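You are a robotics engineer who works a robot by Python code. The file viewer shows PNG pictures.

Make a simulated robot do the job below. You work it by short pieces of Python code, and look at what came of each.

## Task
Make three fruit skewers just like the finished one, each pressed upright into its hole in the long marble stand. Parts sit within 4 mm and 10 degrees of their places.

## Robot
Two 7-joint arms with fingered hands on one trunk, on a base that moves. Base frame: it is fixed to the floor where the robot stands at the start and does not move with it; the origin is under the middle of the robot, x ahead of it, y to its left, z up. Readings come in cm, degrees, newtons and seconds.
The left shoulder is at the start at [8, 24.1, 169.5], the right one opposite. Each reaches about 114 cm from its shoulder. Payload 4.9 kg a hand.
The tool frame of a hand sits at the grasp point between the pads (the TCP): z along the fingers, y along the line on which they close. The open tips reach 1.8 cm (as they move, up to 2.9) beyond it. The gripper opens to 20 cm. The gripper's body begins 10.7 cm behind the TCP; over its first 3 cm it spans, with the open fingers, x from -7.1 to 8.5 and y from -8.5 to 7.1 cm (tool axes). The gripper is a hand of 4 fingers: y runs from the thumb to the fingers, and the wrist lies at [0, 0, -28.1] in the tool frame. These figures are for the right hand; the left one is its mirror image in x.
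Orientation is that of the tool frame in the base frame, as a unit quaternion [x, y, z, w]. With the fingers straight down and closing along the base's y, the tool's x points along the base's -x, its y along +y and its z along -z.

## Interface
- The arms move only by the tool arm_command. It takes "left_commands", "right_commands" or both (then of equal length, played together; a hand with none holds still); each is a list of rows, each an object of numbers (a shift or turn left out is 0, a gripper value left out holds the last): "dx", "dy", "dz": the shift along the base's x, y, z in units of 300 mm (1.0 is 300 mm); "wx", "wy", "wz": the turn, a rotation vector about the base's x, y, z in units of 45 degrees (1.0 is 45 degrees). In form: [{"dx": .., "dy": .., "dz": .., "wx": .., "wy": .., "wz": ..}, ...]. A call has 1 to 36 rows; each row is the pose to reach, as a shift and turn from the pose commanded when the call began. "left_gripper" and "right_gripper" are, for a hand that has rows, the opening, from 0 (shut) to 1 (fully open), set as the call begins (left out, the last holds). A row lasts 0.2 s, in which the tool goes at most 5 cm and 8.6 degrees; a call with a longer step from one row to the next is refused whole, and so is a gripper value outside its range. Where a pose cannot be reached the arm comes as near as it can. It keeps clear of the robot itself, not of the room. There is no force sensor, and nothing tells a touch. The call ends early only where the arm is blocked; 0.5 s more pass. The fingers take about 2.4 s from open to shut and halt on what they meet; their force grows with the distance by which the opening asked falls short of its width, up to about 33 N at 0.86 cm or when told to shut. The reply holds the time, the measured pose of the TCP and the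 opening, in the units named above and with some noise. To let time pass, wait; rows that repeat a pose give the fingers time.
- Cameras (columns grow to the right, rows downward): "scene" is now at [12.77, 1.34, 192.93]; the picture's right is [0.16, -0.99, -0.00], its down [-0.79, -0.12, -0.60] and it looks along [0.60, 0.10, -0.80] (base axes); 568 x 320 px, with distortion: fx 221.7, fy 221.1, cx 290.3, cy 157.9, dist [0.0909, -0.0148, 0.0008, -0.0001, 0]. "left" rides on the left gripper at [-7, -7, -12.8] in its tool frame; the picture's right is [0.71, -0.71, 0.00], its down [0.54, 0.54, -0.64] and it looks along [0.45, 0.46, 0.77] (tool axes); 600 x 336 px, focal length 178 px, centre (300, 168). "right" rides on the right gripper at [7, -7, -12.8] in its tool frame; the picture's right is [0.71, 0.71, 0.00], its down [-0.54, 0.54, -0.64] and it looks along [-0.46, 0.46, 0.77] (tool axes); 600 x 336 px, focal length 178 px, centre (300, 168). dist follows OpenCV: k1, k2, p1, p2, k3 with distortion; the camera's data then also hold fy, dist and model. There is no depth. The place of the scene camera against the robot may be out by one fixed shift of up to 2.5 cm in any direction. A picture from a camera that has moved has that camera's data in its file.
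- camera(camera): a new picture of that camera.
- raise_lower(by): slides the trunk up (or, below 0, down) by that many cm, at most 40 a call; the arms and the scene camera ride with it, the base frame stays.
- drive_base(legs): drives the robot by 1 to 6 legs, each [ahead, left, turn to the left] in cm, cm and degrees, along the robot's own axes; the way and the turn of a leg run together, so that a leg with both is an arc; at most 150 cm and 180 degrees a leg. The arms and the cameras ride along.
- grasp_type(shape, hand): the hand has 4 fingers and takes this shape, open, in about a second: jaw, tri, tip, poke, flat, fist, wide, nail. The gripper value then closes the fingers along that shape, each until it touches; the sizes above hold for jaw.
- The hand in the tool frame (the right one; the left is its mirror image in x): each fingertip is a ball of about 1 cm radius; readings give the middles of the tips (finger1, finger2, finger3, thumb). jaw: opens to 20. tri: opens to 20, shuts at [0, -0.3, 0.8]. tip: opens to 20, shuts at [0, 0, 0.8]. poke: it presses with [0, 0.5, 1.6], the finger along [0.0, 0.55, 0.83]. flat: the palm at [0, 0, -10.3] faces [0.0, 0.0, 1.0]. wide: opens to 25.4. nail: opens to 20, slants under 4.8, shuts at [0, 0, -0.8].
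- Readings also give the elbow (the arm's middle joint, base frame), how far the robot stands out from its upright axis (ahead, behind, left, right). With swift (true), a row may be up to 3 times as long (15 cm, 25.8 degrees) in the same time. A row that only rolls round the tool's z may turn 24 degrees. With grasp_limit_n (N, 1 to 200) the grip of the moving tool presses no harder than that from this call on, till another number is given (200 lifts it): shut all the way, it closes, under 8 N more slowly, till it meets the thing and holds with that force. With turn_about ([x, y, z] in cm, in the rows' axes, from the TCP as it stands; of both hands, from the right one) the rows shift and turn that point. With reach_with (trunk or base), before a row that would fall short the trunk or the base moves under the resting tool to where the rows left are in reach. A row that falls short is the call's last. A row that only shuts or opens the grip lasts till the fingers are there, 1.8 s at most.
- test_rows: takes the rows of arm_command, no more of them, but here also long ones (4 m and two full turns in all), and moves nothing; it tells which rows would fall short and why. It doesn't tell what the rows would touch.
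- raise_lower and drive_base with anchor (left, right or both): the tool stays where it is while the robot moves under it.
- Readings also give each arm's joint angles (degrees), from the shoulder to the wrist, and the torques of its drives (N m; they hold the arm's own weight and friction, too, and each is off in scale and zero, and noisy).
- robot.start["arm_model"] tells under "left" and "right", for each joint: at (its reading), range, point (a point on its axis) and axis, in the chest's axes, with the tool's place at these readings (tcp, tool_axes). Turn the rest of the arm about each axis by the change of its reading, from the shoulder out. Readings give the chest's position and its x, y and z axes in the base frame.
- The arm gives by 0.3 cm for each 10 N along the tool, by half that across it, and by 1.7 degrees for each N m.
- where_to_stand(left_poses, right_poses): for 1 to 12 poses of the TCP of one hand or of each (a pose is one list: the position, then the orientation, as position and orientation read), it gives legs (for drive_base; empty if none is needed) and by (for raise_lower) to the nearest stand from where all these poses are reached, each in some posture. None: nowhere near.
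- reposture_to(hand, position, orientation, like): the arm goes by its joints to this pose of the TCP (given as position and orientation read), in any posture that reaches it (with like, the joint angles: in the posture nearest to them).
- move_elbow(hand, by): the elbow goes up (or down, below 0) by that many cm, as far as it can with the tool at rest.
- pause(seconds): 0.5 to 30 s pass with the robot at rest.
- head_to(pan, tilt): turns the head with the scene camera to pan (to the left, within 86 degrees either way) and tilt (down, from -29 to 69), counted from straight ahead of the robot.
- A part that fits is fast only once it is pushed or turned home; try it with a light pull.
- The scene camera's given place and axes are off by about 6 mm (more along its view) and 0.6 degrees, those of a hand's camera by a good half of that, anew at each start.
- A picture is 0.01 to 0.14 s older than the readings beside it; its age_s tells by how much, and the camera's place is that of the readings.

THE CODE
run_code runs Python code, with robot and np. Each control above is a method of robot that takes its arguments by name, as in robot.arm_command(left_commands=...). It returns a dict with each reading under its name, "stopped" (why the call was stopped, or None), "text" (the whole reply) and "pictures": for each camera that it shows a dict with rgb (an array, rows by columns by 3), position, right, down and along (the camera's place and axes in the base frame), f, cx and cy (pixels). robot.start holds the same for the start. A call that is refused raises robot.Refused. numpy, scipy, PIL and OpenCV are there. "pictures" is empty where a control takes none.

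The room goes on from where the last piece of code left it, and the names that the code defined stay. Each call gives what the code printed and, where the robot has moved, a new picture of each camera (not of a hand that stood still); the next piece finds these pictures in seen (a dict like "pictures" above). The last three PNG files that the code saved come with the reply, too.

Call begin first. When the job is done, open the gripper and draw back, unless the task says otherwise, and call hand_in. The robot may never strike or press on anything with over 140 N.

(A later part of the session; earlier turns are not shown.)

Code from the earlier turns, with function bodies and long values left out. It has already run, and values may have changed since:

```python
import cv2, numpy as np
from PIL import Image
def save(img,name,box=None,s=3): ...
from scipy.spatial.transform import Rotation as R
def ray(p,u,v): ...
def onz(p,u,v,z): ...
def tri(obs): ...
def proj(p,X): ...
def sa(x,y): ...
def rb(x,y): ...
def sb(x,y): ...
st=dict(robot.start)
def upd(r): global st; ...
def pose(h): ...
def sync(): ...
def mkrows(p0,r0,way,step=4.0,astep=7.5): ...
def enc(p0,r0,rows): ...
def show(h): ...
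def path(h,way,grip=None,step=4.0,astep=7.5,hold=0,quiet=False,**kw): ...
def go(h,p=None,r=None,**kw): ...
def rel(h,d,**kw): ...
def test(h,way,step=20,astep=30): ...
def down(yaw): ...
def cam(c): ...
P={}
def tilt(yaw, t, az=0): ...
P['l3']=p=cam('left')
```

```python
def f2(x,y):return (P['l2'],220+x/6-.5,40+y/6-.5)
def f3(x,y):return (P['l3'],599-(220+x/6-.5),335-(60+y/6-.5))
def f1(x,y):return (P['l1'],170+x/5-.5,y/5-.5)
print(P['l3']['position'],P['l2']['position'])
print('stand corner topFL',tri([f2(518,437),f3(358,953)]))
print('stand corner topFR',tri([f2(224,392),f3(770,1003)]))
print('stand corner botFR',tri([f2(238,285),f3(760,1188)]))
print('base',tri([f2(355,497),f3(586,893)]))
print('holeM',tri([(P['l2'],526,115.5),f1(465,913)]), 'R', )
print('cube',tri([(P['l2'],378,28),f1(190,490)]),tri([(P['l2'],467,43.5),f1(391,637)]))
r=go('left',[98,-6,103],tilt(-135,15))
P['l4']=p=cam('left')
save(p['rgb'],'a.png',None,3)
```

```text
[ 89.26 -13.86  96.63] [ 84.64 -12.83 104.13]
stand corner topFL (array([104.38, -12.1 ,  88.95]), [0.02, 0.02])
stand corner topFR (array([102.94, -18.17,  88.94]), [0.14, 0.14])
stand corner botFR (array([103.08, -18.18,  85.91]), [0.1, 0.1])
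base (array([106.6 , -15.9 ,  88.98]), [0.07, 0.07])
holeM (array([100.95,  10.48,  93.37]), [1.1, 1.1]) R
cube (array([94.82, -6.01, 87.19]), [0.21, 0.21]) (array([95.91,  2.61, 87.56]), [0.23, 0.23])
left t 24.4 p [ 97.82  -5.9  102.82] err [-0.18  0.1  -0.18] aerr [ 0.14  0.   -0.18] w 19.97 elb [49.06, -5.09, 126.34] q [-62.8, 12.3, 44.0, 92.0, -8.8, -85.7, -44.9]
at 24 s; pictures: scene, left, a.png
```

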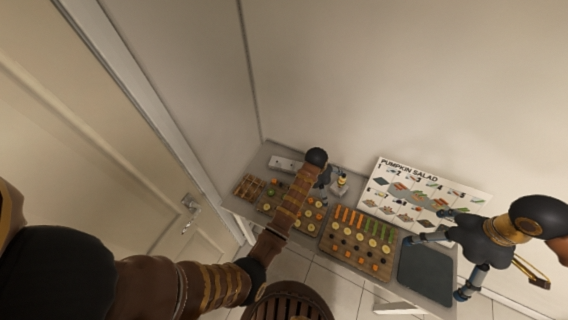

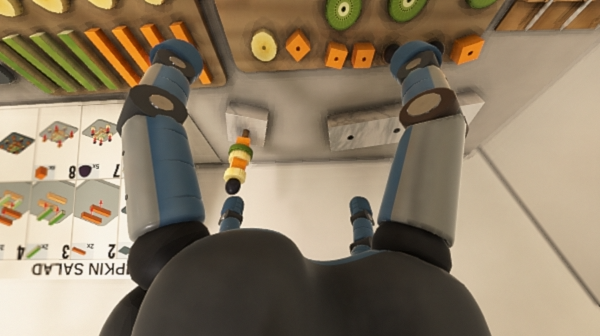

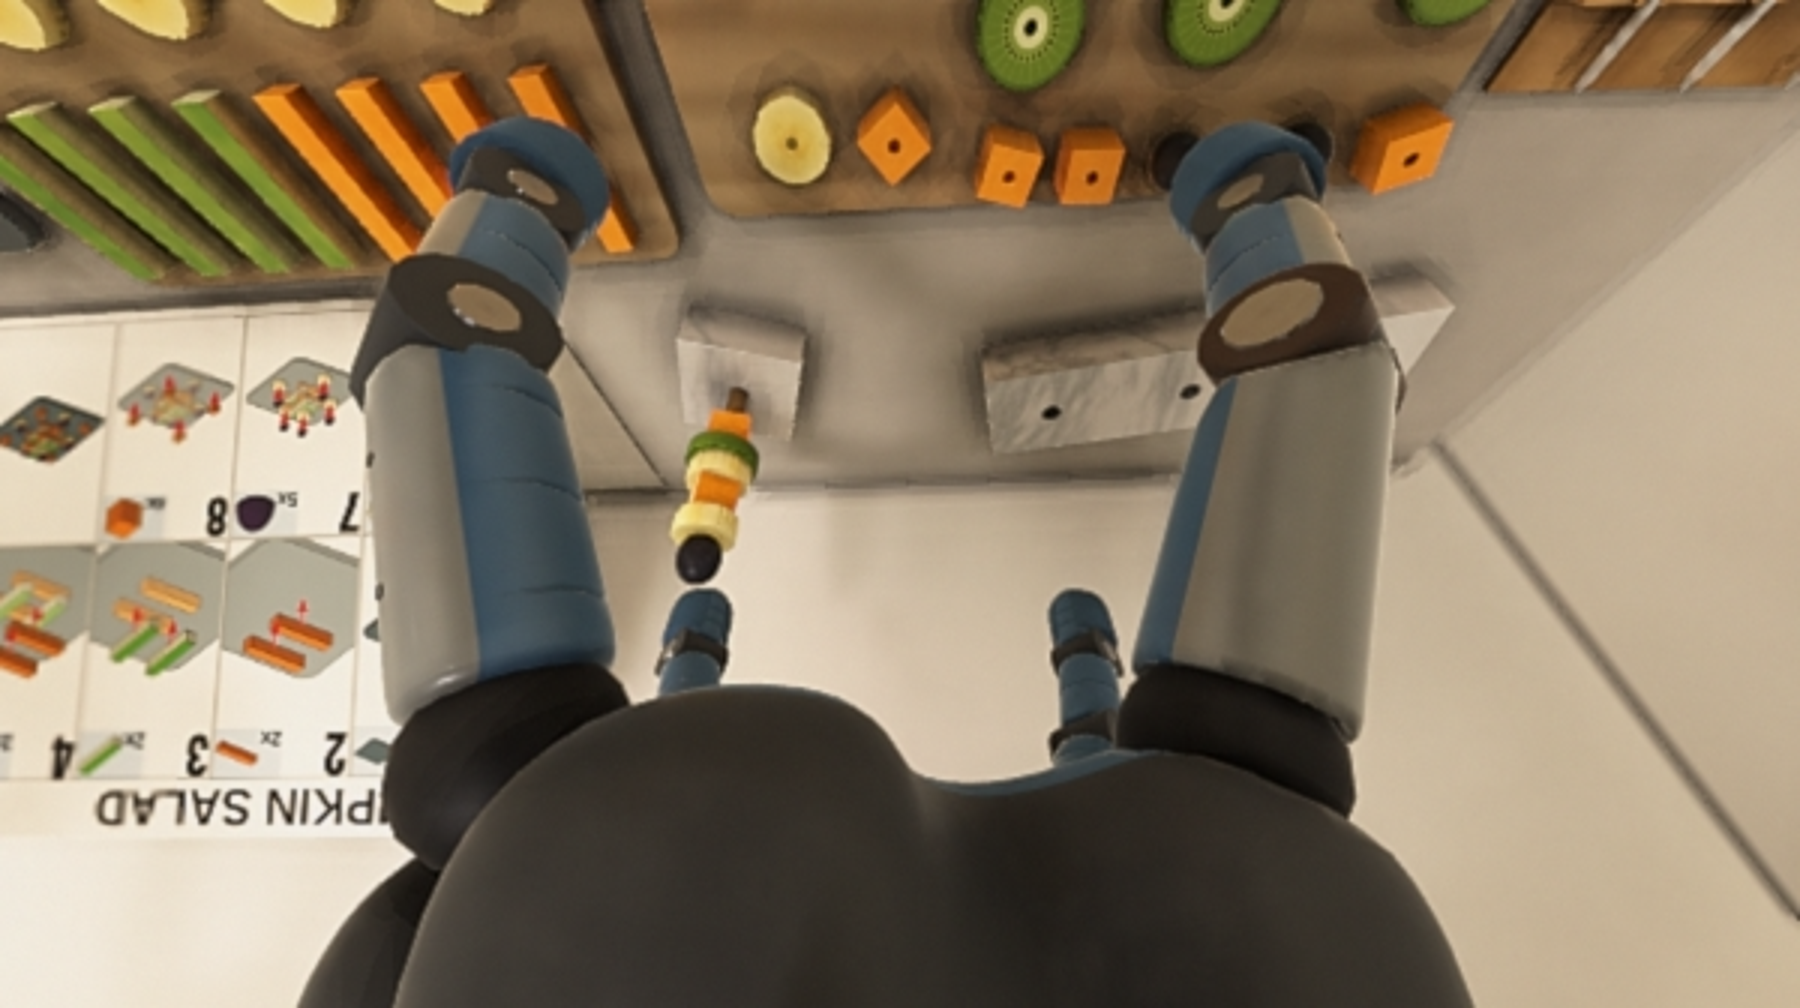

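```python
V=[]
def snap(h,store=True,wait=0.5):
    if wait: upd(robot.pause(seconds=wait))
    p=cam(h);p=dict(p);p['tp'],p['tr']=pose(h);p['hand']=h;p['w']=st[h+'_width'];p['tips']=np.array(st[h+'_fingertips'])
    if store: V.append(p)
    return p
for pos,yaw in [((88,-3,108),-135),((88,10,108),-135),((88,20,108),-135),((98,14,108),-135)]:
    r=go('left',pos,down(yaw))
    snap('left')
    if st['left_elbow'][1]>24: break
def mosaic(ims,name,cols=2,s=1.5):
    ims=[cv2.resize(i,None,fx=s,fy=s,interpolation=cv2.INTER_CUBIC) for i in ims]
    while len(ims)%cols: ims.append(np.zeros_like(ims[0]))
    Image.fromarray(np.vstack([np.hstack(ims[i:i+cols]) for i in range(0,len(ims),cols)])).save(name)
mosaic([v['rgb'] for v in V],'a.png')
```

```text
left t 25.5 p [ 87.99  -3.12 107.91] err [-0.01 -0.12 -0.09] aerr [ 0.24 -0.27 -0.23] w 19.97 elb [47.25, -3.47, 125.96] q [-62.0, 9.4, 43.5, 103.4, -7.0, -109.8, -46.2]
left t 27.3 p [ 87.81   9.96 108.18] err [-0.19 -0.04  0.18] aerr [ 0.17  0.19 -0.33] w 19.97 elb [48.97, -1.49, 125.89] q [-50.9, 10.6, 48.5, 103.4, -8.6, -110.2, -62.8]
left t 29.0 p [ 88.02  19.98 107.92] err [ 0.02 -0.02 -0.08] aerr [ 0.17  0.19 -0.33] w 19.97 elb [53.06, -0.71, 127.05] q [-39.7, 15.7, 51.2, 98.6, -13.0, -108.1, -77.2]
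left t 30.6 p [ 98.19  14.23 108.  ] err [0.19 0.23 0.  ] aerr [ 0.34  0.39 -0.23] w 19.97 elb [60.68, -3.25, 131.02] q [-38.5, 27.1, 47.1, 84.4, -20.3, -102.9, -72.6]
at 31 s; pictures: scene, left, a.png
```

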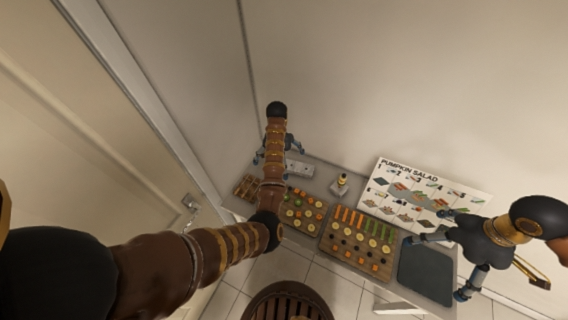

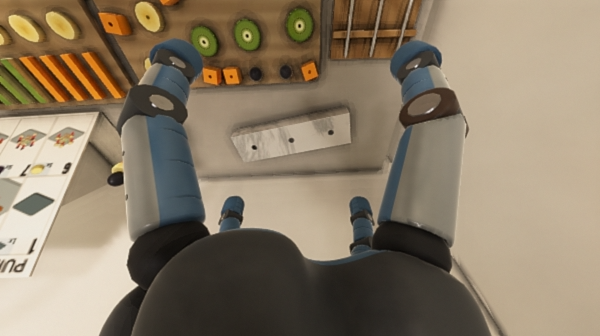

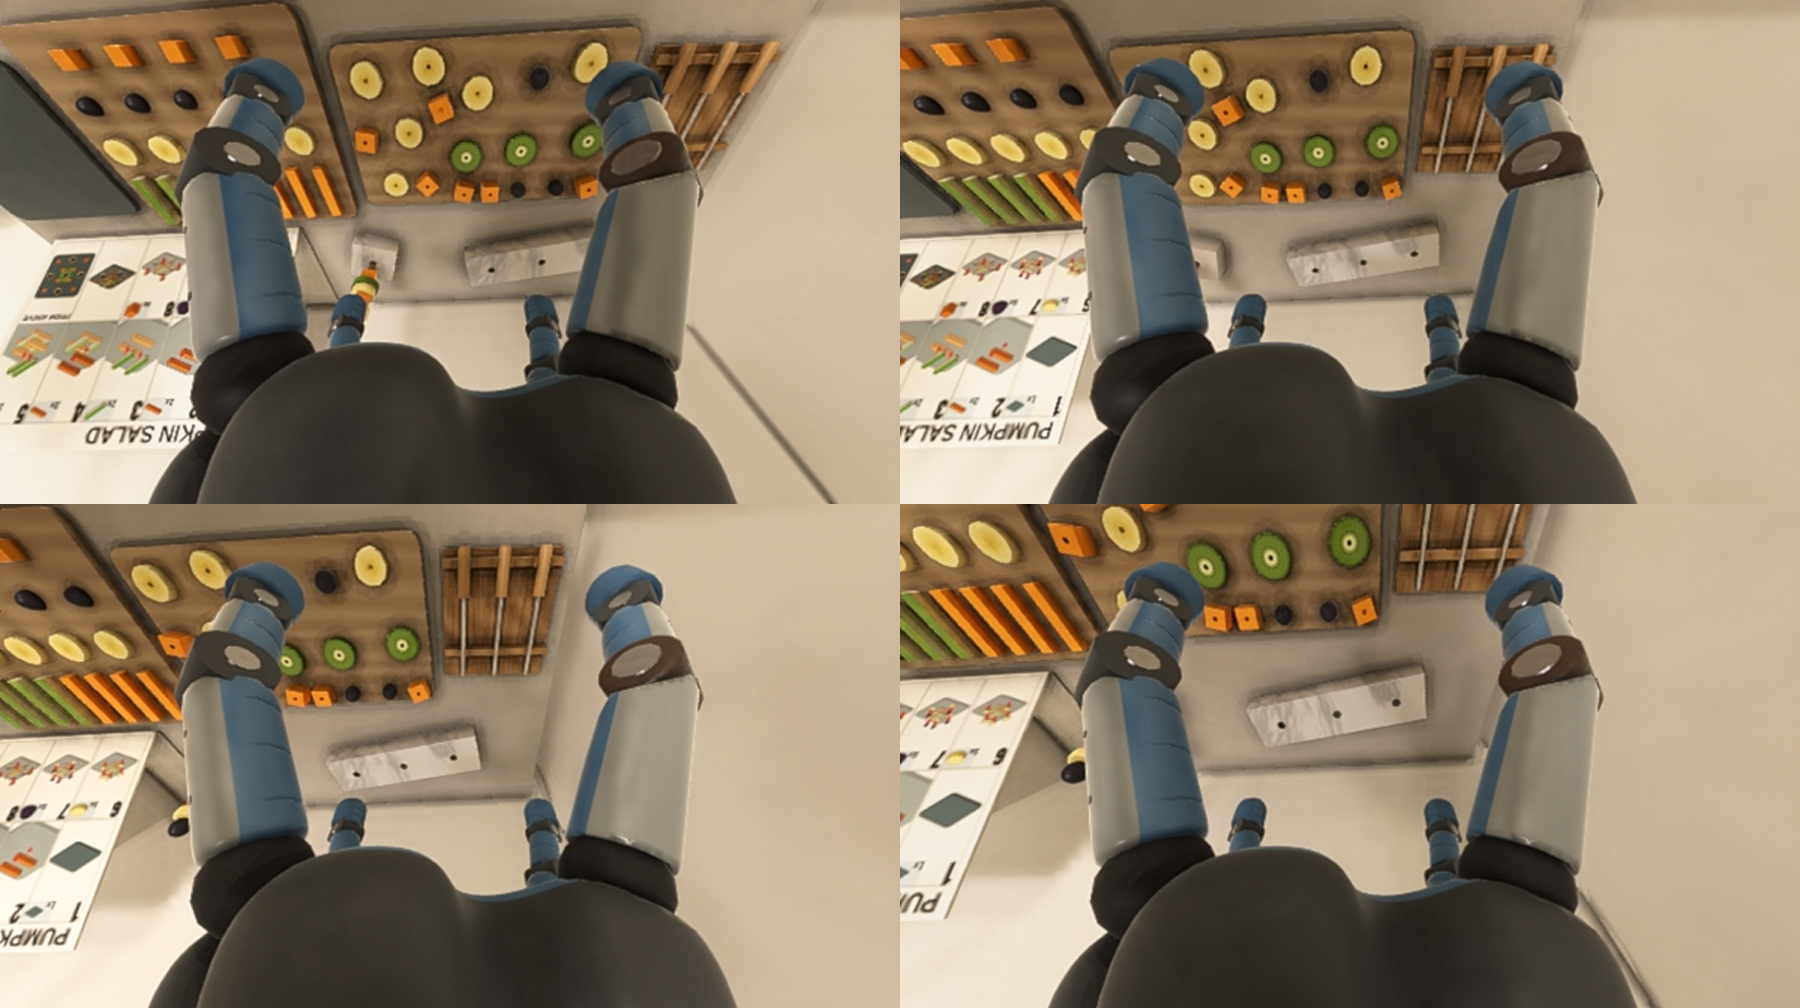

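```python
def g(i,x,y):
    return (V[i],(x-(i%2)*900)/1.5-.5+.17,(y-(i//2)*504)/1.5-.5+.17)
print('holeM',tri([g(0,541,262),g(1,1363,262),g(2,404,766),g(3,1337,714)]))
print('kiwi',tri([g(0,521,151),g(1,1318,153),g(2,340,655),g(3,1271,557)]))
print('cube',tri([g(0,488,194),g(1,1295,195),g(2,321,698),g(3,1247,619)]))
print('tabBL',tri([g(2,533,796),g(3,1470,758)]))
print('tabFL',tri([g(0,826,0),g(1,1590,3)]))
for pos,yaw in [((100,8,108),-195),((94,0,108),-225),((95,8,108),-90),((92,12,108),-45),((92,8,108),10),((98,8,108),45)]:
    r=go('left',pos,down(yaw))
    snap('left')
    if st['left_elbow'][1]>24: break
mosaic([v['rgb'] for v in V[4:]],'a.png')
```

```text
holeM (array([108.41,  12.2 ,  86.95]), [0.02, 0.05, 0.05, 0.09])
kiwi (array([90.03,  5.96, 86.04]), [0.01, 0.1, 0.0, 0.1])
cube (array([95.7 ,  2.15, 86.78]), [0.06, 0.06, 0.15, 0.14])
tabBL (array([121.88,  37.75,  81.64]), [0.4, 0.4])
tabFL (array([75.89, 34.27, 84.48]), [0.03, 0.03])
left t 33.0 p [ 99.72   7.95 108.16] err [-0.28 -0.05  0.16] aerr [ 0.01  0.11 -0.17] w 19.97 elb [59.71, -2.47, 130.58] q [-34.8, 24.8, 32.7, 83.2, -13.5, -104.0, -121.4]
left t 34.9 p [ 93.74   0.31 108.19] err [-0.26  0.31  0.19] aerr [ 0.    0.   -0.03] w 19.97 elb [52.68, -2.5, 127.08] q [-41.0, 15.3, 26.8, 94.9, -7.2, -108.3, -139.7]
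left t 39.5 p [ 94.69   8.14 108.12] err [-0.31  0.14  0.12] aerr [-0.24  0.24  0.  ] w 19.97 elb [56.23, -5.98, 129.27] q [-51.1, 22.8, 53.4, 92.1, -18.6, -105.6, -22.5]
left t 41.6 p [ 91.96  12.26 108.06] err [-0.04  0.26  0.06] aerr [-0.11  0.04 -0.03] w 19.97 elb [55.85, -7.52, 129.11] q [-56.7, 24.1, 66.6, 96.0, -22.5, -104.8, 13.6]
left t 44.0 p [ 91.81   8.14 108.07] err [-0.19  0.14  0.07] aerr [-0.12  0.1   0.1 ] w 19.97 elb [56.78, -13.91, 131.97] q [-67.5, 32.0, 80.7, 97.3, -31.9, -101.1, 64.2]
left t 46.1 p [ 97.85   8.02 108.06] err [-0.15  0.02  0.06] aerr [0.06 0.15 0.18] w 19.97 elb [63.58, -15.57, 137.12] q [-59.8, 42.8, 81.6, 86.9, -42.2, -93.4, 95.8]
at 47 s; pictures: scene, left, a.png
```

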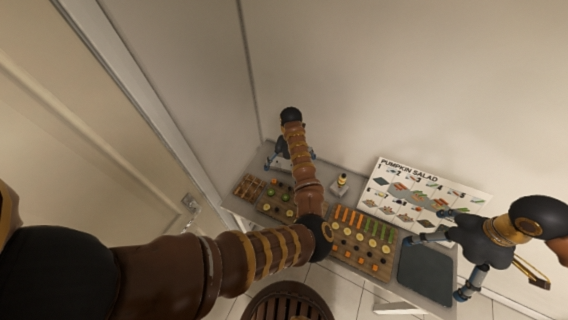

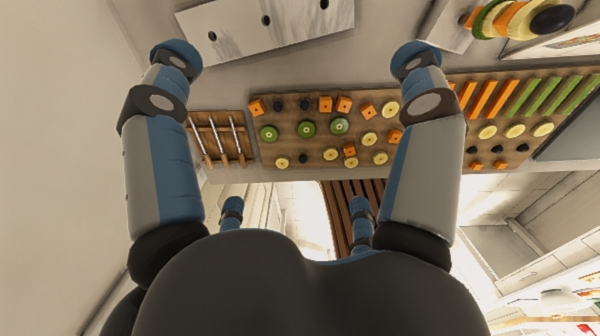

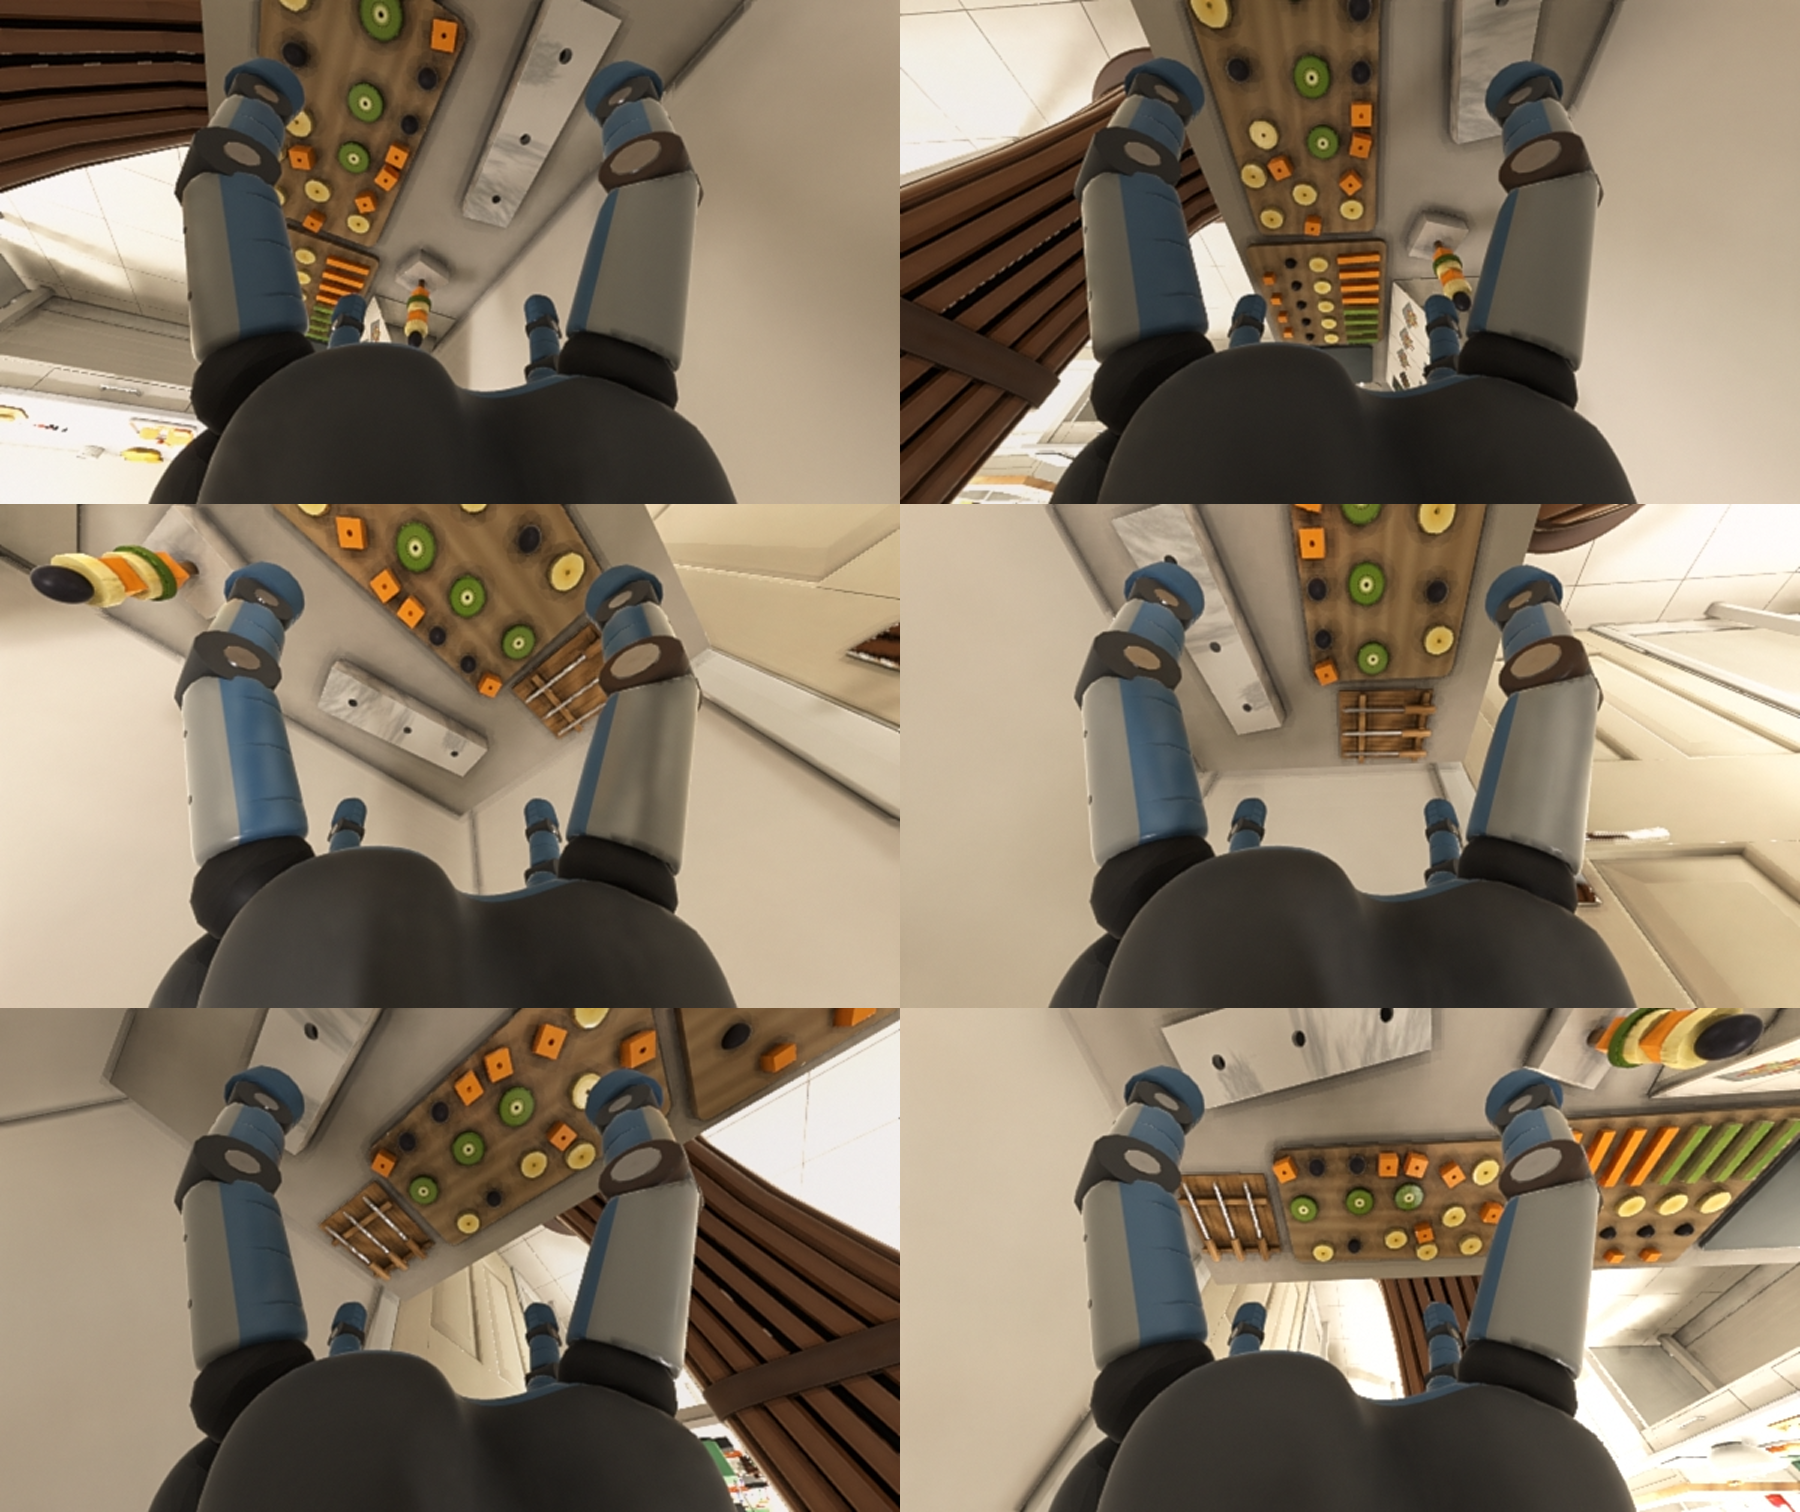

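```python
from scipy.optimize import least_squares
from scipy import ndimage as ndi
init={'B1':(g(0,367,80),86.1),'B2':(g(0,429,67),86.1),'B3':(g(0,478,93),86.1),'B4':(g(0,409,133),86.1),'B5':(g(0,396,185),86.1),'B6':(g(1,1366,66),86.1),
'K1':(g(0,466,157),86.0),'K2':(g(0,521,151),86.0),'K3':(g(1,1382,143),86.0),
'C1':(g(0,366,143),86.8),'C2':(g(0,441,110),86.8),'C3':(g(0,428,186),86.8),'C4':(g(0,463,194),86.8),'C5':(g(0,488,194),86.8),'C6':(g(1,1392,191),86.8),
'H1':(g(1,1315,270),87),'H2':(g(1,1363,262),87),'H3':(g(1,1414,254),87)}
X={k:onz(*a,z) for k,(a,z) in init.items()}
def spot(img,u,v,rad=3.0,sig=0.8):
    # darkest blob near (u,v); returns subpixel centre, contrast, ring colour
    H,W=img.shape[:2]
    if not(8<u<W-8 and 6<v<H-8): return None
    gimg=img.astype(float).mean(2)
    u0,v0=int(round(u)),int(round(v));n=12
    pad=np.pad(gimg,n,mode='edge')[v0:v0+2*n+1,u0:u0+2*n+1]
    up=cv2.resize(pad,None,fx=5,fy=5,interpolation=cv2.INTER_CUBIC)
    d=ndi.gaussian_filter(up,sig*5)-ndi.gaussian_filter(up,sig*5*2.2)
    yy,xx=np.mgrid[:up.shape[0],:up.shape[1]];xs=(xx+.5)/5-.5+u0-n;ys=(yy+.5)/5-.5+v0-n
    m=(xs-u)**2+(ys-v)**2<rad**2
    dd=np.where(m,d,1e9);i=np.unravel_index(dd.argmin(),dd.shape)
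    if (xs[i]-u)**2+(ys[i]-v)**2>(rad-0.3)**2: return None
    w=np.clip(d[i]*0.5-d,0,None)*((xs-xs[i])**2+(ys-ys[i])**2<(sig*3)**2)
    if w.sum()<=0:return None
    return (w*xs).sum()/w.sum(),(w*ys).sum()/w.sum(),-d[i]
# finger mask for open jaw
stack=np.stack([v['rgb'].astype(float) for v in V])
fm=np.zeros((336,600),np.uint8)
for poly in [[(145,40),(185,35),(204,60),(190,100),(208,225),(300,235),(390,245),(400,110),(388,60),(410,37),(445,45),(445,85),(470,120),(455,270),(500,336),(95,336),(128,240),(115,120)]]:
    cv2.fillPoly(fm,[np.array(poly)],1)
fm[100:225,212:385]=0;fm[30:110,206:386]=0
fm[192:240,215:248]=1;fm[192:250,346:376]=1
obs=[]
for i,v in enumerate(V):
    for k,x in X.items():
        u,w=proj(v,x)
        if not(8<u<592 and 6<w<328) or fm[int(w),int(u)]: continue
        s=spot(v['rgb'],u,w,4,1.4 if k[0]=='H' else 0.8)
        if s and s[2]>3: obs.append((i,k,s[0],s[1]))
print(len(obs))
def corr(p,c):
    # apply mount correction c (rotvec in camera axes [rad], shift in camera axes [cm], f scale)
    M=np.stack([p['right'],p['down'],p['along']],1)
    U,_,Vt=np.linalg.svd(M);M=U@Vt
    q=dict(p);q['position']=p['position']+M@c[3:6];M2=M@R.from_rotvec(c[:3]).as_matrix()
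    q['right'],q['down'],q['along']=M2.T;q['cx']=p['cx']-0.5;q['cy']=p['cy']-0.5
    return q
def bundle(V,obs,X,c0=None,sp=0.04,sa=0.0012):
    ks=sorted(set(o[1] for o in obs));n=len(V)
    def res(x):
        c=x[:6];pts=dict(zip(ks,x[6:6+3*len(ks)].reshape(-1,3)));e=x[6+3*len(ks):].reshape(n,6)
        cs=[corr(v,c+e[i]) for i,v in enumerate(V)]
        out=[(proj(cs[i],pts[k])-[u,w])/0.25 for i,k,u,w in obs]
        return np.concatenate(out+[c[:3]/0.007,c[3:]/0.35,(e[:,:3]/sa).ravel(),(e[:,3:]/sp).ravel()])
    x0=np.concatenate([np.zeros(6) if c0 is None else c0]+[X[k] for k in ks]+[np.zeros(6*n)])
    s=least_squares(res,x0,loss='soft_l1',f_scale=1.5,x_scale='jac')
    r=s.fun[:2*len(obs)].reshape(-1,2)*0.25
    cov=np.linalg.inv(s.jac.T@s.jac);sd=np.sqrt(np.diag(cov))
    print('rms px',np.sqrt((r**2).mean()),'max',np.abs(r).max(),'rot deg',np.degrees(s.x[:3]),'shift',s.x[3:6],'sd',np.degrees(sd[:3]),sd[3:6])
    return s.x[:6],dict(zip(ks,s.x[6:6+3*len(ks)].reshape(-1,3))),r,s.x[6+3*len(ks):].reshape(n,6)
cL,X,rr,ee=bundle(V,obs,X)
for k in X:print(k,X[k],sum(o[1]==k for o in obs))
print(np.c_[np.degrees(ee[:,:3]),ee[:,3:]])
print([ (o[0],o[1],r.round(1)) for o,r in zip(obs,rr) if np.abs(r).max()>0.7])
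```

```text
82
rms px 0.7552242258453276 max 4.5186409250458155 rot deg [0.49 0.39 0.13] shift [-0.38  0.19  0.22] sd [0.23 0.17 0.17] [0.12 0.28 0.32]
B1 [ 82.36 -12.48  86.06] 3
B2 [81.13 -5.52 86.14] 3
B3 [83.65 -0.11 85.96] 2
B4 [87.85 -8.27 86.07] 4
B5 [ 94.67 -10.79  86.  ] 3
B6 [80.88 11.78 86.32] 4
C1 [ 88.68 -13.66  86.86] 4
C2 [85.06 -4.27 86.84] 4
C3 [94.82 -6.45 86.13] 4
C4 [95.87 -1.47 86.63] 5
C5 [95.85  2.14 86.67] 6
C6 [95.14 15.83 86.92] 7
H1 [110.04   3.97  87.06] 6
H2 [108.34  12.28  87.03] 5
H3 [106.37  20.66  87.23] 5
K1 [90.86 -1.   86.09] 5
K2 [90.12  5.96 86.05] 6
K3 [88.91 14.15 86.12] 6
[[-0.   -0.01  0.01 -0.    0.    0.03]
 [-0.02  0.01  0.06  0.02  0.   -0.01]
 [-0.03  0.03  0.06  0.05  0.02  0.  ]
 [ 0.    0.01 -0.02 -0.01 -0.    0.03]
 [ 0.05 -0.18 -0.06 -0.15 -0.01 -0.13]
 [-0.01  1.02  0.02  0.09  0.    0.01]
 [ 0.49 -0.03 -0.15 -0.06 -0.09 -0.04]
 [-0.07 -0.01  0.03 -0.    0.02  0.06]
 [ 0.07 -0.01 -0.   -0.   -0.02 -0.03]
 [-0.12  0.    0.01  0.    0.05  0.02]]
[(0, 'K1', array([0.8, 0. ])), (0, 'C4', array([-0.9, -0.1])), (0, 'C5', array([-1.2, -0.2])), (1, 'C3', array([ 1.1, -0. ])), (4, 'C1', array([-0.2, -2.7])), (4, 'C2', array([-0.2,  2.8])), (4, 'H1', array([4.5, 0.6])), (7, 'C5', array([0.1, 2.2])), (7, 'H3', array([-0.1, -2.8])), (8, 'K1', array([ 3. , -0.2])), (8, 'K2', array([ 1.5, -0.3])), (8, 'C2', array([-2.7, -0.1])), (8, 'C3', array([0.9, 0.2])), (8, 'C5', array([-1.6,  0. ])), (8, 'C6', array([-0.4,  1.1])), (9, 'K1', array([3.1, 0. ]))]
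at 47 s; pictures: none, as the robot has not moved
```

```python
def draw(p,pts,box=None,s=3,marks=[],r=5):
    img=p['rgb'];x0,y0=(0,0)
    if box is not None: x0,y0=box[:2];img=img[box[1]:box[3],box[0]:box[2]]
    im=cv2.resize(np.ascontiguousarray(img),None,fx=s,fy=s,interpolation=cv2.INTER_CUBIC)
    for x in pts:
        u,v=proj(p,x)
        if abs(u)<5000 and abs(v)<5000: cv2.drawMarker(im,(int(round((u-x0+.5)*s-.5)),int(round((v-y0+.5)*s-.5))),(255,0,0),cv2.MARKER_CROSS,2*r,1)
    for u,v in marks: cv2.circle(im,(int(round((u-x0+.5)*s-.5)),int(round((v-y0+.5)*s-.5))),r+2,(0,255,255),1)
    return im
ims=[draw(corr(V[i],cL),X.values(),(150,0,450,200),3,[o[2:] for o in obs if o[0]==i]) for i in (4,5,6,7,8,9)]
mosaic(ims,'a.png',2,1)
```

```text
at 47 s; pictures: a.png
```

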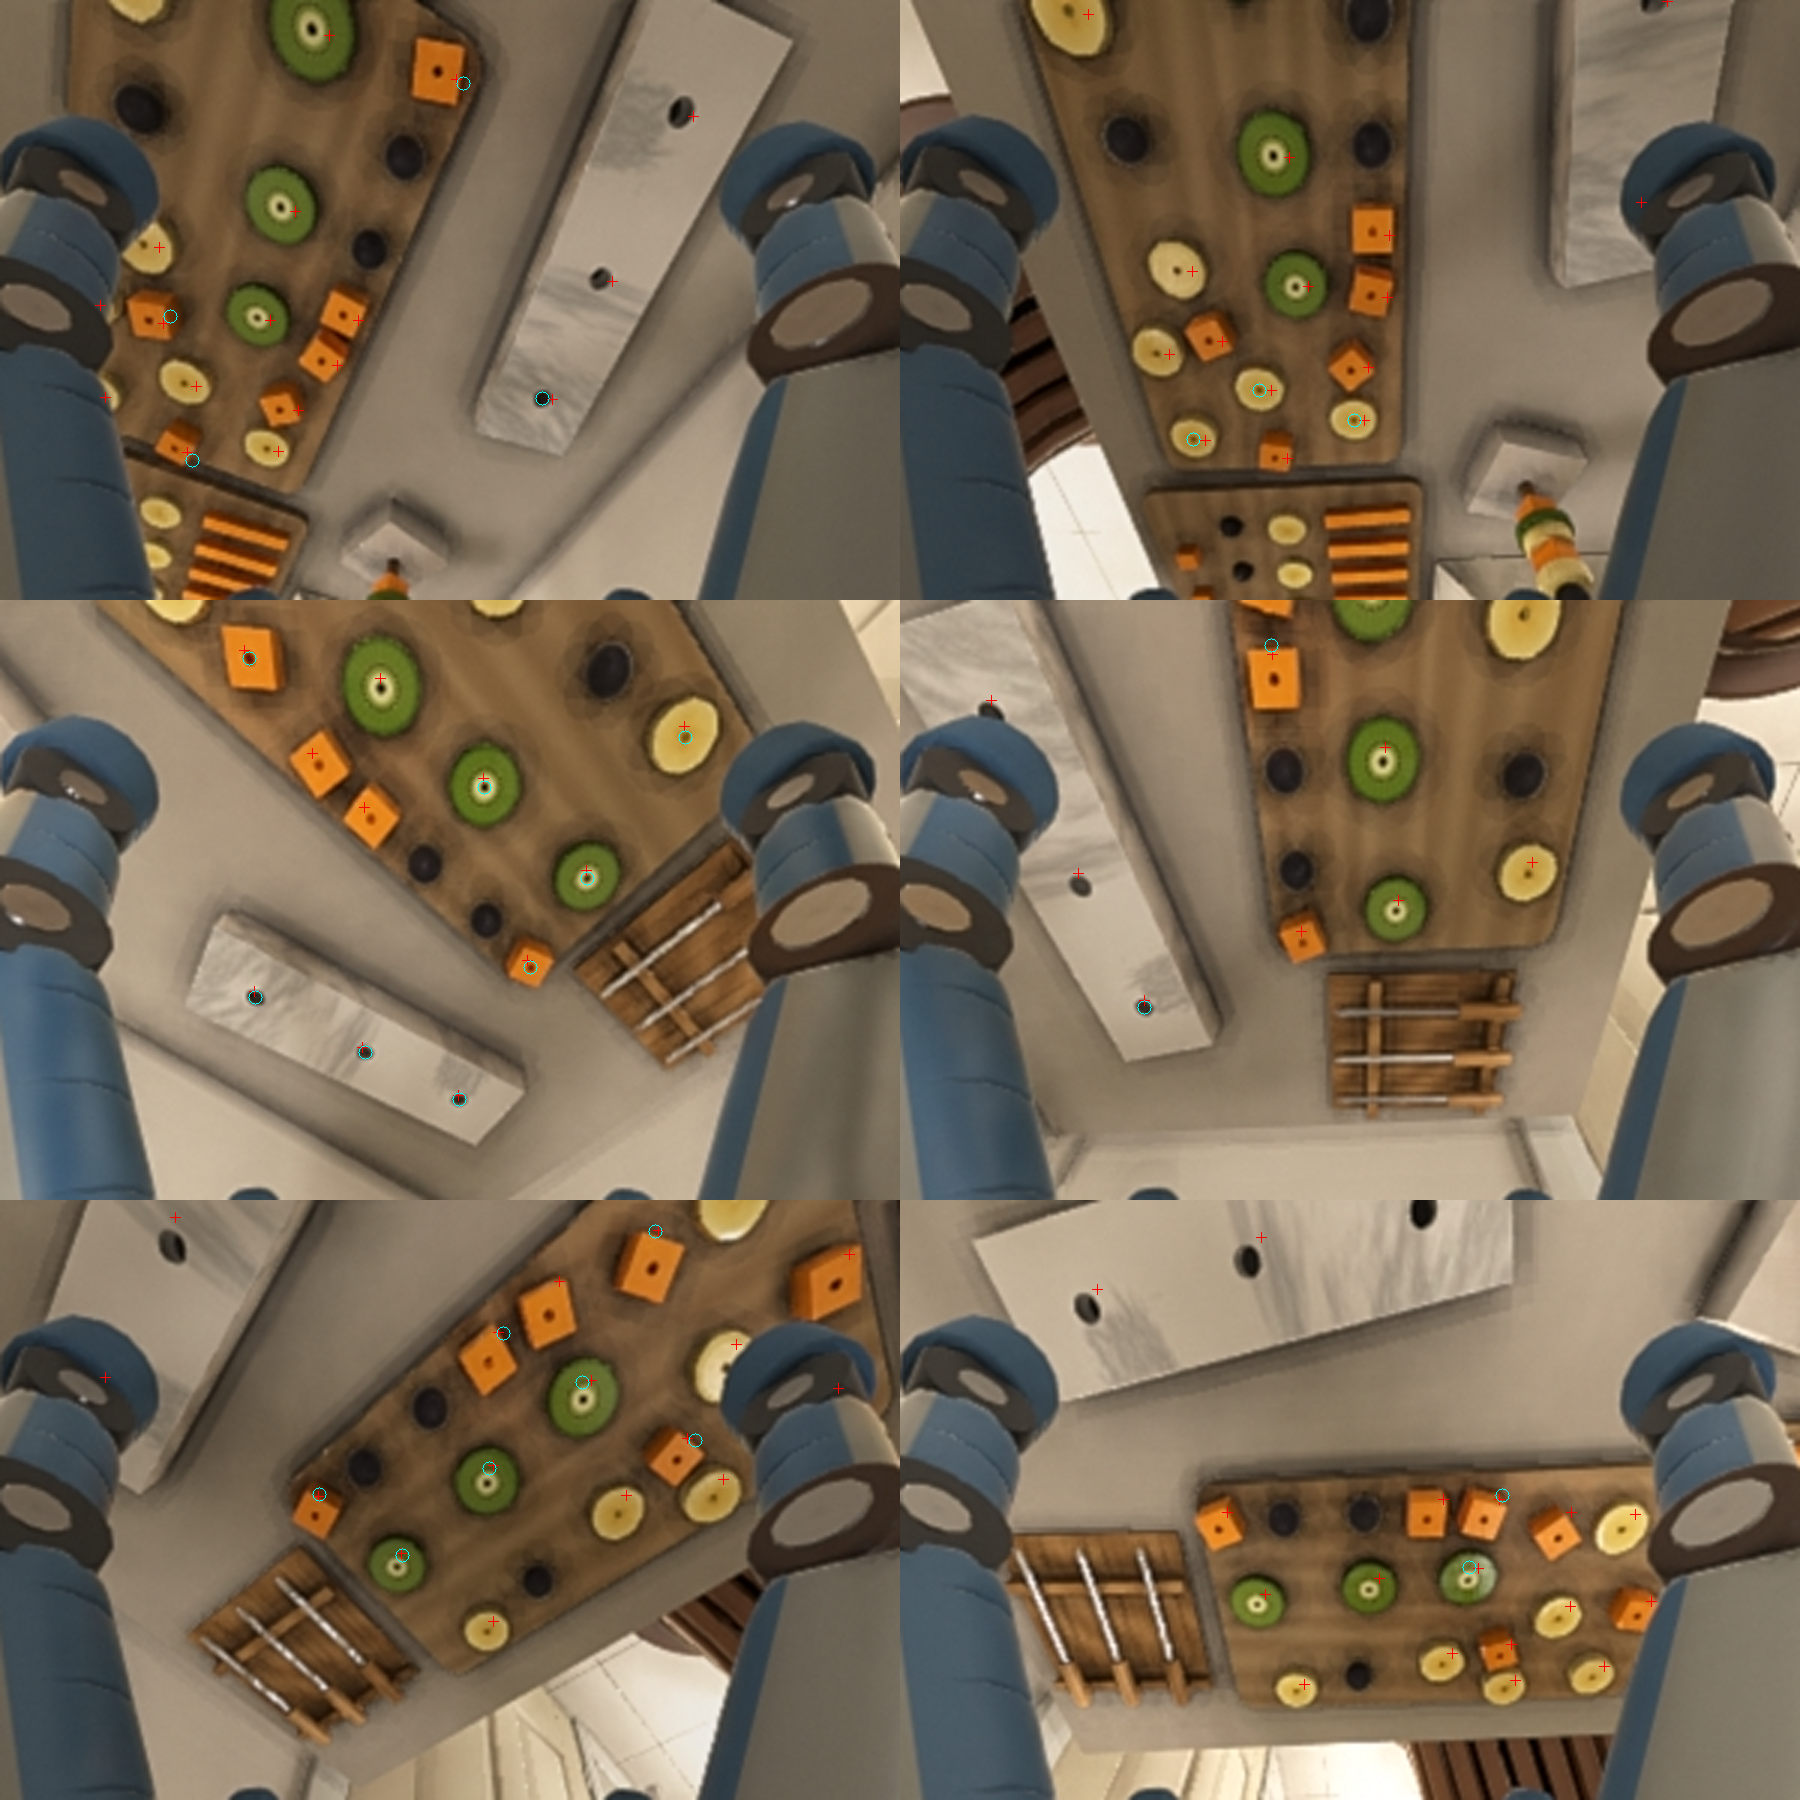

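```python
def m(j,x,y): return ((x-(j%2)*900+.5)/3-.5+150,(y-(j//2)*600+.5)/3-.5)
man=[(0,'K3',312,30),(0,'K2',281,207),(0,'K1',257,318),(0,'C6',438,72),(0,'H1',542,398),(0,'B4',185,383),
(1,'K2',1273,156),(1,'K1',1296,287),(1,'C5',1372,232),(1,'B1',1193,439),(1,'B5',1354,420),
(2,'K1',381,688),(2,'K2',484,787),(2,'K3',587,878),(2,'H1',255,997),(2,'H3',459,1099),(2,'C3',249,658),
(3,'K2',1382,762),(3,'K3',1396,911),(3,'C5',1274,679),(3,'B6',1528,874),(3,'H3',1144,1007),
(4,'K1',583,1400),(4,'K2',487,1484),(4,'K3',397,1567),(4,'C3',652,1268),(4,'C1',836,1285),(4,'B6',487,1631),
(5,'K1',1468,1580),(5,'K2',1369,1589),(5,'K3',1257,1604),(5,'C6',1219,1529),(5,'C3',1557,1538),(5,'H3',1087,1308)]
obs0=[o for o in obs if o[0]<4]+[(j+4,k)+m(j,x,y) for j,k,x,y in man]
cL,X1,rr,ee=bundle(V,obs0,X)
X.update(X1)
def detect(V,X,c,rad=2.5):
    obs=[]
    for i,v in enumerate(V):
        q=corr(v,c)
        for k,x in X.items():
            u,w=proj(q,x)
            if not(8<u<592 and 6<w<328) or fm[int(w),int(u)]: continue
            dist=(x-q['position'])@q['along']
            s=spot(v['rgb'],u,w,rad,(0.42 if k[0]=='H' else 0.2)*177.6/dist*0.62)
            if s and s[2]>3: obs.append((i,k,s[0],s[1]))
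    return obs
obs=detect(V,X,cL);print(len(obs))
cL,X,rr,ee=bundle(V,obs,X,cL)
for k in X:print(k,X[k],sum(o[1]==k for o in obs))
print(np.c_[np.degrees(ee[:,:3]),ee[:,3:]])
print([ (o[0],o[1],r.round(1)) for o,r in zip(obs,rr) if np.abs(r).max()>0.6])
```

```text
rms px 0.09267896444122105 max 0.35393559226447735 rot deg [-0.02 -0.01 -0.11] shift [ 0.32 -0.28 -0.26] sd [0.14 0.12 0.13] [0.07 0.28 0.33]
131
rms px 0.08808043167948111 max 0.43433235130645187 rot deg [ 0.07  0.03 -0.05] shift [ 0.29 -0.23 -0.22] sd [0.09 0.11 0.12] [0.05 0.26 0.31]
B1 [ 81.95 -11.91  86.64] 4
B2 [80.73 -5.02 86.64] 6
B3 [83.23  0.36 86.59] 6
B4 [87.41 -7.78 86.62] 7
B5 [ 94.18 -10.27  86.6 ] 5
B6 [80.5  12.14 86.59] 7
C1 [ 88.17 -13.02  87.54] 7
C2 [84.65 -3.77 87.46] 6
C3 [93.97 -5.83 87.54] 7
C4 [95.19 -0.84 87.53] 9
C5 [95.22  2.76 87.5 ] 10
C6 [94.55 16.16 87.53] 9
H1 [109.62   4.29  87.49] 6
H2 [107.81  12.62  87.48] 8
H3 [105.98  20.94  87.5 ] 7
K1 [90.45 -0.68 86.42] 8
K2 [89.68  6.32 86.41] 10
K3 [88.5  14.49 86.41] 9
[[-0.02  0.05 -0.    0.02  0.01 -0.  ]
 [-0.01 -0.02  0.   -0.    0.01 -0.02]
 [-0.01 -0.02  0.   -0.01  0.    0.02]
 [ 0.05 -0.08 -0.05 -0.04 -0.01 -0.02]
 [-0.05  0.09  0.07  0.08  0.03  0.01]
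 [-0.04 -0.02  0.01 -0.01  0.01  0.04]
 [ 0.1   0.03  0.02  0.02 -0.05 -0.02]
 [-0.04  0.08  0.04  0.04  0.02  0.01]
 [ 0.04 -0.06 -0.07 -0.03 -0.03  0.  ]
 [ 0.01 -0.04 -0.02 -0.04 -0.   -0.02]]
[]
at 47 s; pictures: none, as the robot has not moved
```

```python
for pos,rot in [((92,10,108),tilt(-45,20,90)),((90,10,106),tilt(-135,25,0)),((84,10,106),tilt(-135,30,0)),((92,6,106),tilt(-135,30,-90)),((92,10,106),tilt(-135,25,90))]:
    r=go('left',pos,rot)
    snap('left')
    if st['left_elbow'][1]>22: break
obs=detect(V,X,cL,3);print(len(obs))
cL,X,rr,ee=bundle(V,obs,X,cL)
obs=detect(V,X,cL,2);print(len(obs))
cL,X,rr,ee=bundle(V,obs,X,cL)
for k in X:print(k,X[k],sum(o[1]==k for o in obs))
print(np.c_[np.degrees(ee[:,:3]),ee[:,3:]])
print([ (o[0],o[1],r.round(1)) for o,r in zip(obs,rr) if np.abs(r).max()>0.6])
mosaic([draw(corr(V[i],cL),X.values(),(150,0,450,200),3,[o[2:] for o in obs if o[0]==i]) for i in range(10,len(V))],'a.png',2,1)
```

```text
left t 49.6 p [ 91.79  10.22 108.16] err [-0.21  0.22  0.16] aerr [ 0.16 -0.11 -0.07] w 19.97 elb [51.4, -8.48, 127.98] q [-67.9, 19.3, 61.9, 96.2, -37.0, -98.8, 26.2]
left t 53.1 p [ 89.87  10.31 106.17] err [-0.13  0.31  0.17] aerr [ 0.25 -0.03 -0.01] w 19.97 elb [36.6, 12.17, 125.85] q [-78.2, -14.9, 60.8, 111.5, 11.4, -78.7, -41.0]
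left t 55.0 p [ 83.73  10.26 106.39] err [-0.27  0.26  0.39] aerr [-0.19  0.2  -0.04] w 19.97 elb [29.04, 18.87, 128.7] q [-70.6, -28.8, 45.8, 119.5, 13.2, -69.0, -30.1]
left t 61.1 p [ 91.7    6.18 106.11] err [-0.3   0.18  0.11] aerr [0.07 0.16 0.01] w 19.97 elb [51.53, 8.81, 127.03] q [13.6, 14.4, -14.9, 86.7, 34.1, -107.2, -53.4]
left t 64.1 p [ 91.76  10.08 106.14] err [-0.24  0.08  0.14] aerr [ 0.18  0.19 -0.03] w 19.97 elb [50.79, 4.85, 126.75] q [5.3, 12.1, -31.8, 92.6, -19.3, -105.8, -41.6]
165
rms px 0.0934996400887711 max 0.6092210724225282 rot deg [ 0.02  0.1  -0.18] shift [ 0.27  0.21 -0.79] sd [0.08 0.09 0.09] [0.05 0.07 0.08]
182
rms px 0.09619677961406937 max 0.707575095409581 rot deg [-0.06  0.05 -0.15] shift [ 0.29  0.21 -0.84] sd [0.08 0.09 0.09] [0.04 0.06 0.08]
B1 [ 82.02 -11.88  87.52] 5
B2 [80.8  -5.01 87.51] 7
B3 [83.27  0.36 87.47] 8
B4 [87.46 -7.76 87.5 ] 9
B5 [ 94.22 -10.23  87.48] 7
B6 [80.55 12.09 87.46] 10
C1 [ 88.23 -12.98  88.42] 9
C2 [84.73 -3.76 88.38] 8
C3 [94.   -5.8  88.41] 9
C4 [95.21 -0.82 88.4 ] 12
C5 [95.24  2.77 88.39] 14
C6 [94.55 16.13 88.41] 13
H1 [109.61   4.31  88.36] 10
H2 [107.79  12.62  88.38] 12
H3 [105.96  20.94  88.36] 10
K1 [90.48 -0.67 87.31] 11
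K2 [89.71  6.3  87.3 ] 15
K3 [88.52 14.46 87.31] 13
[[-0.06  0.07  0.02  0.04  0.03  0.02]
 [-0.03 -0.01 -0.   -0.    0.02 -0.  ]
 [-0.01 -0.02 -0.01 -0.02  0.01  0.03]
 [ 0.05 -0.07 -0.05 -0.04 -0.01 -0.03]
 [-0.06  0.11  0.07  0.08  0.03  0.02]
 [-0.03  0.01  0.02  0.    0.01  0.04]
 [ 0.1   0.04  0.02  0.02 -0.04 -0.01]
 [-0.03  0.09  0.03  0.04  0.02  0.01]
 [ 0.05 -0.04 -0.04 -0.02 -0.03 -0.  ]
 [ 0.01 -0.03 -0.01 -0.03  0.01 -0.02]
 [-0.06 -0.01 -0.02 -0.01  0.02  0.04]
 [ 0.08 -0.08 -0.   -0.02 -0.05 -0.02]
 [ 0.08 -0.02  0.01 -0.   -0.04 -0.04]
 [-0.01  0.   -0.08 -0.03 -0.   -0.03]
 [-0.03  0.01  0.03  0.03  0.02 -0.01]]
[(0, 'C2', array([0.1, 0.7]))]
at 65 s; pictures: scene, left, a.png
```

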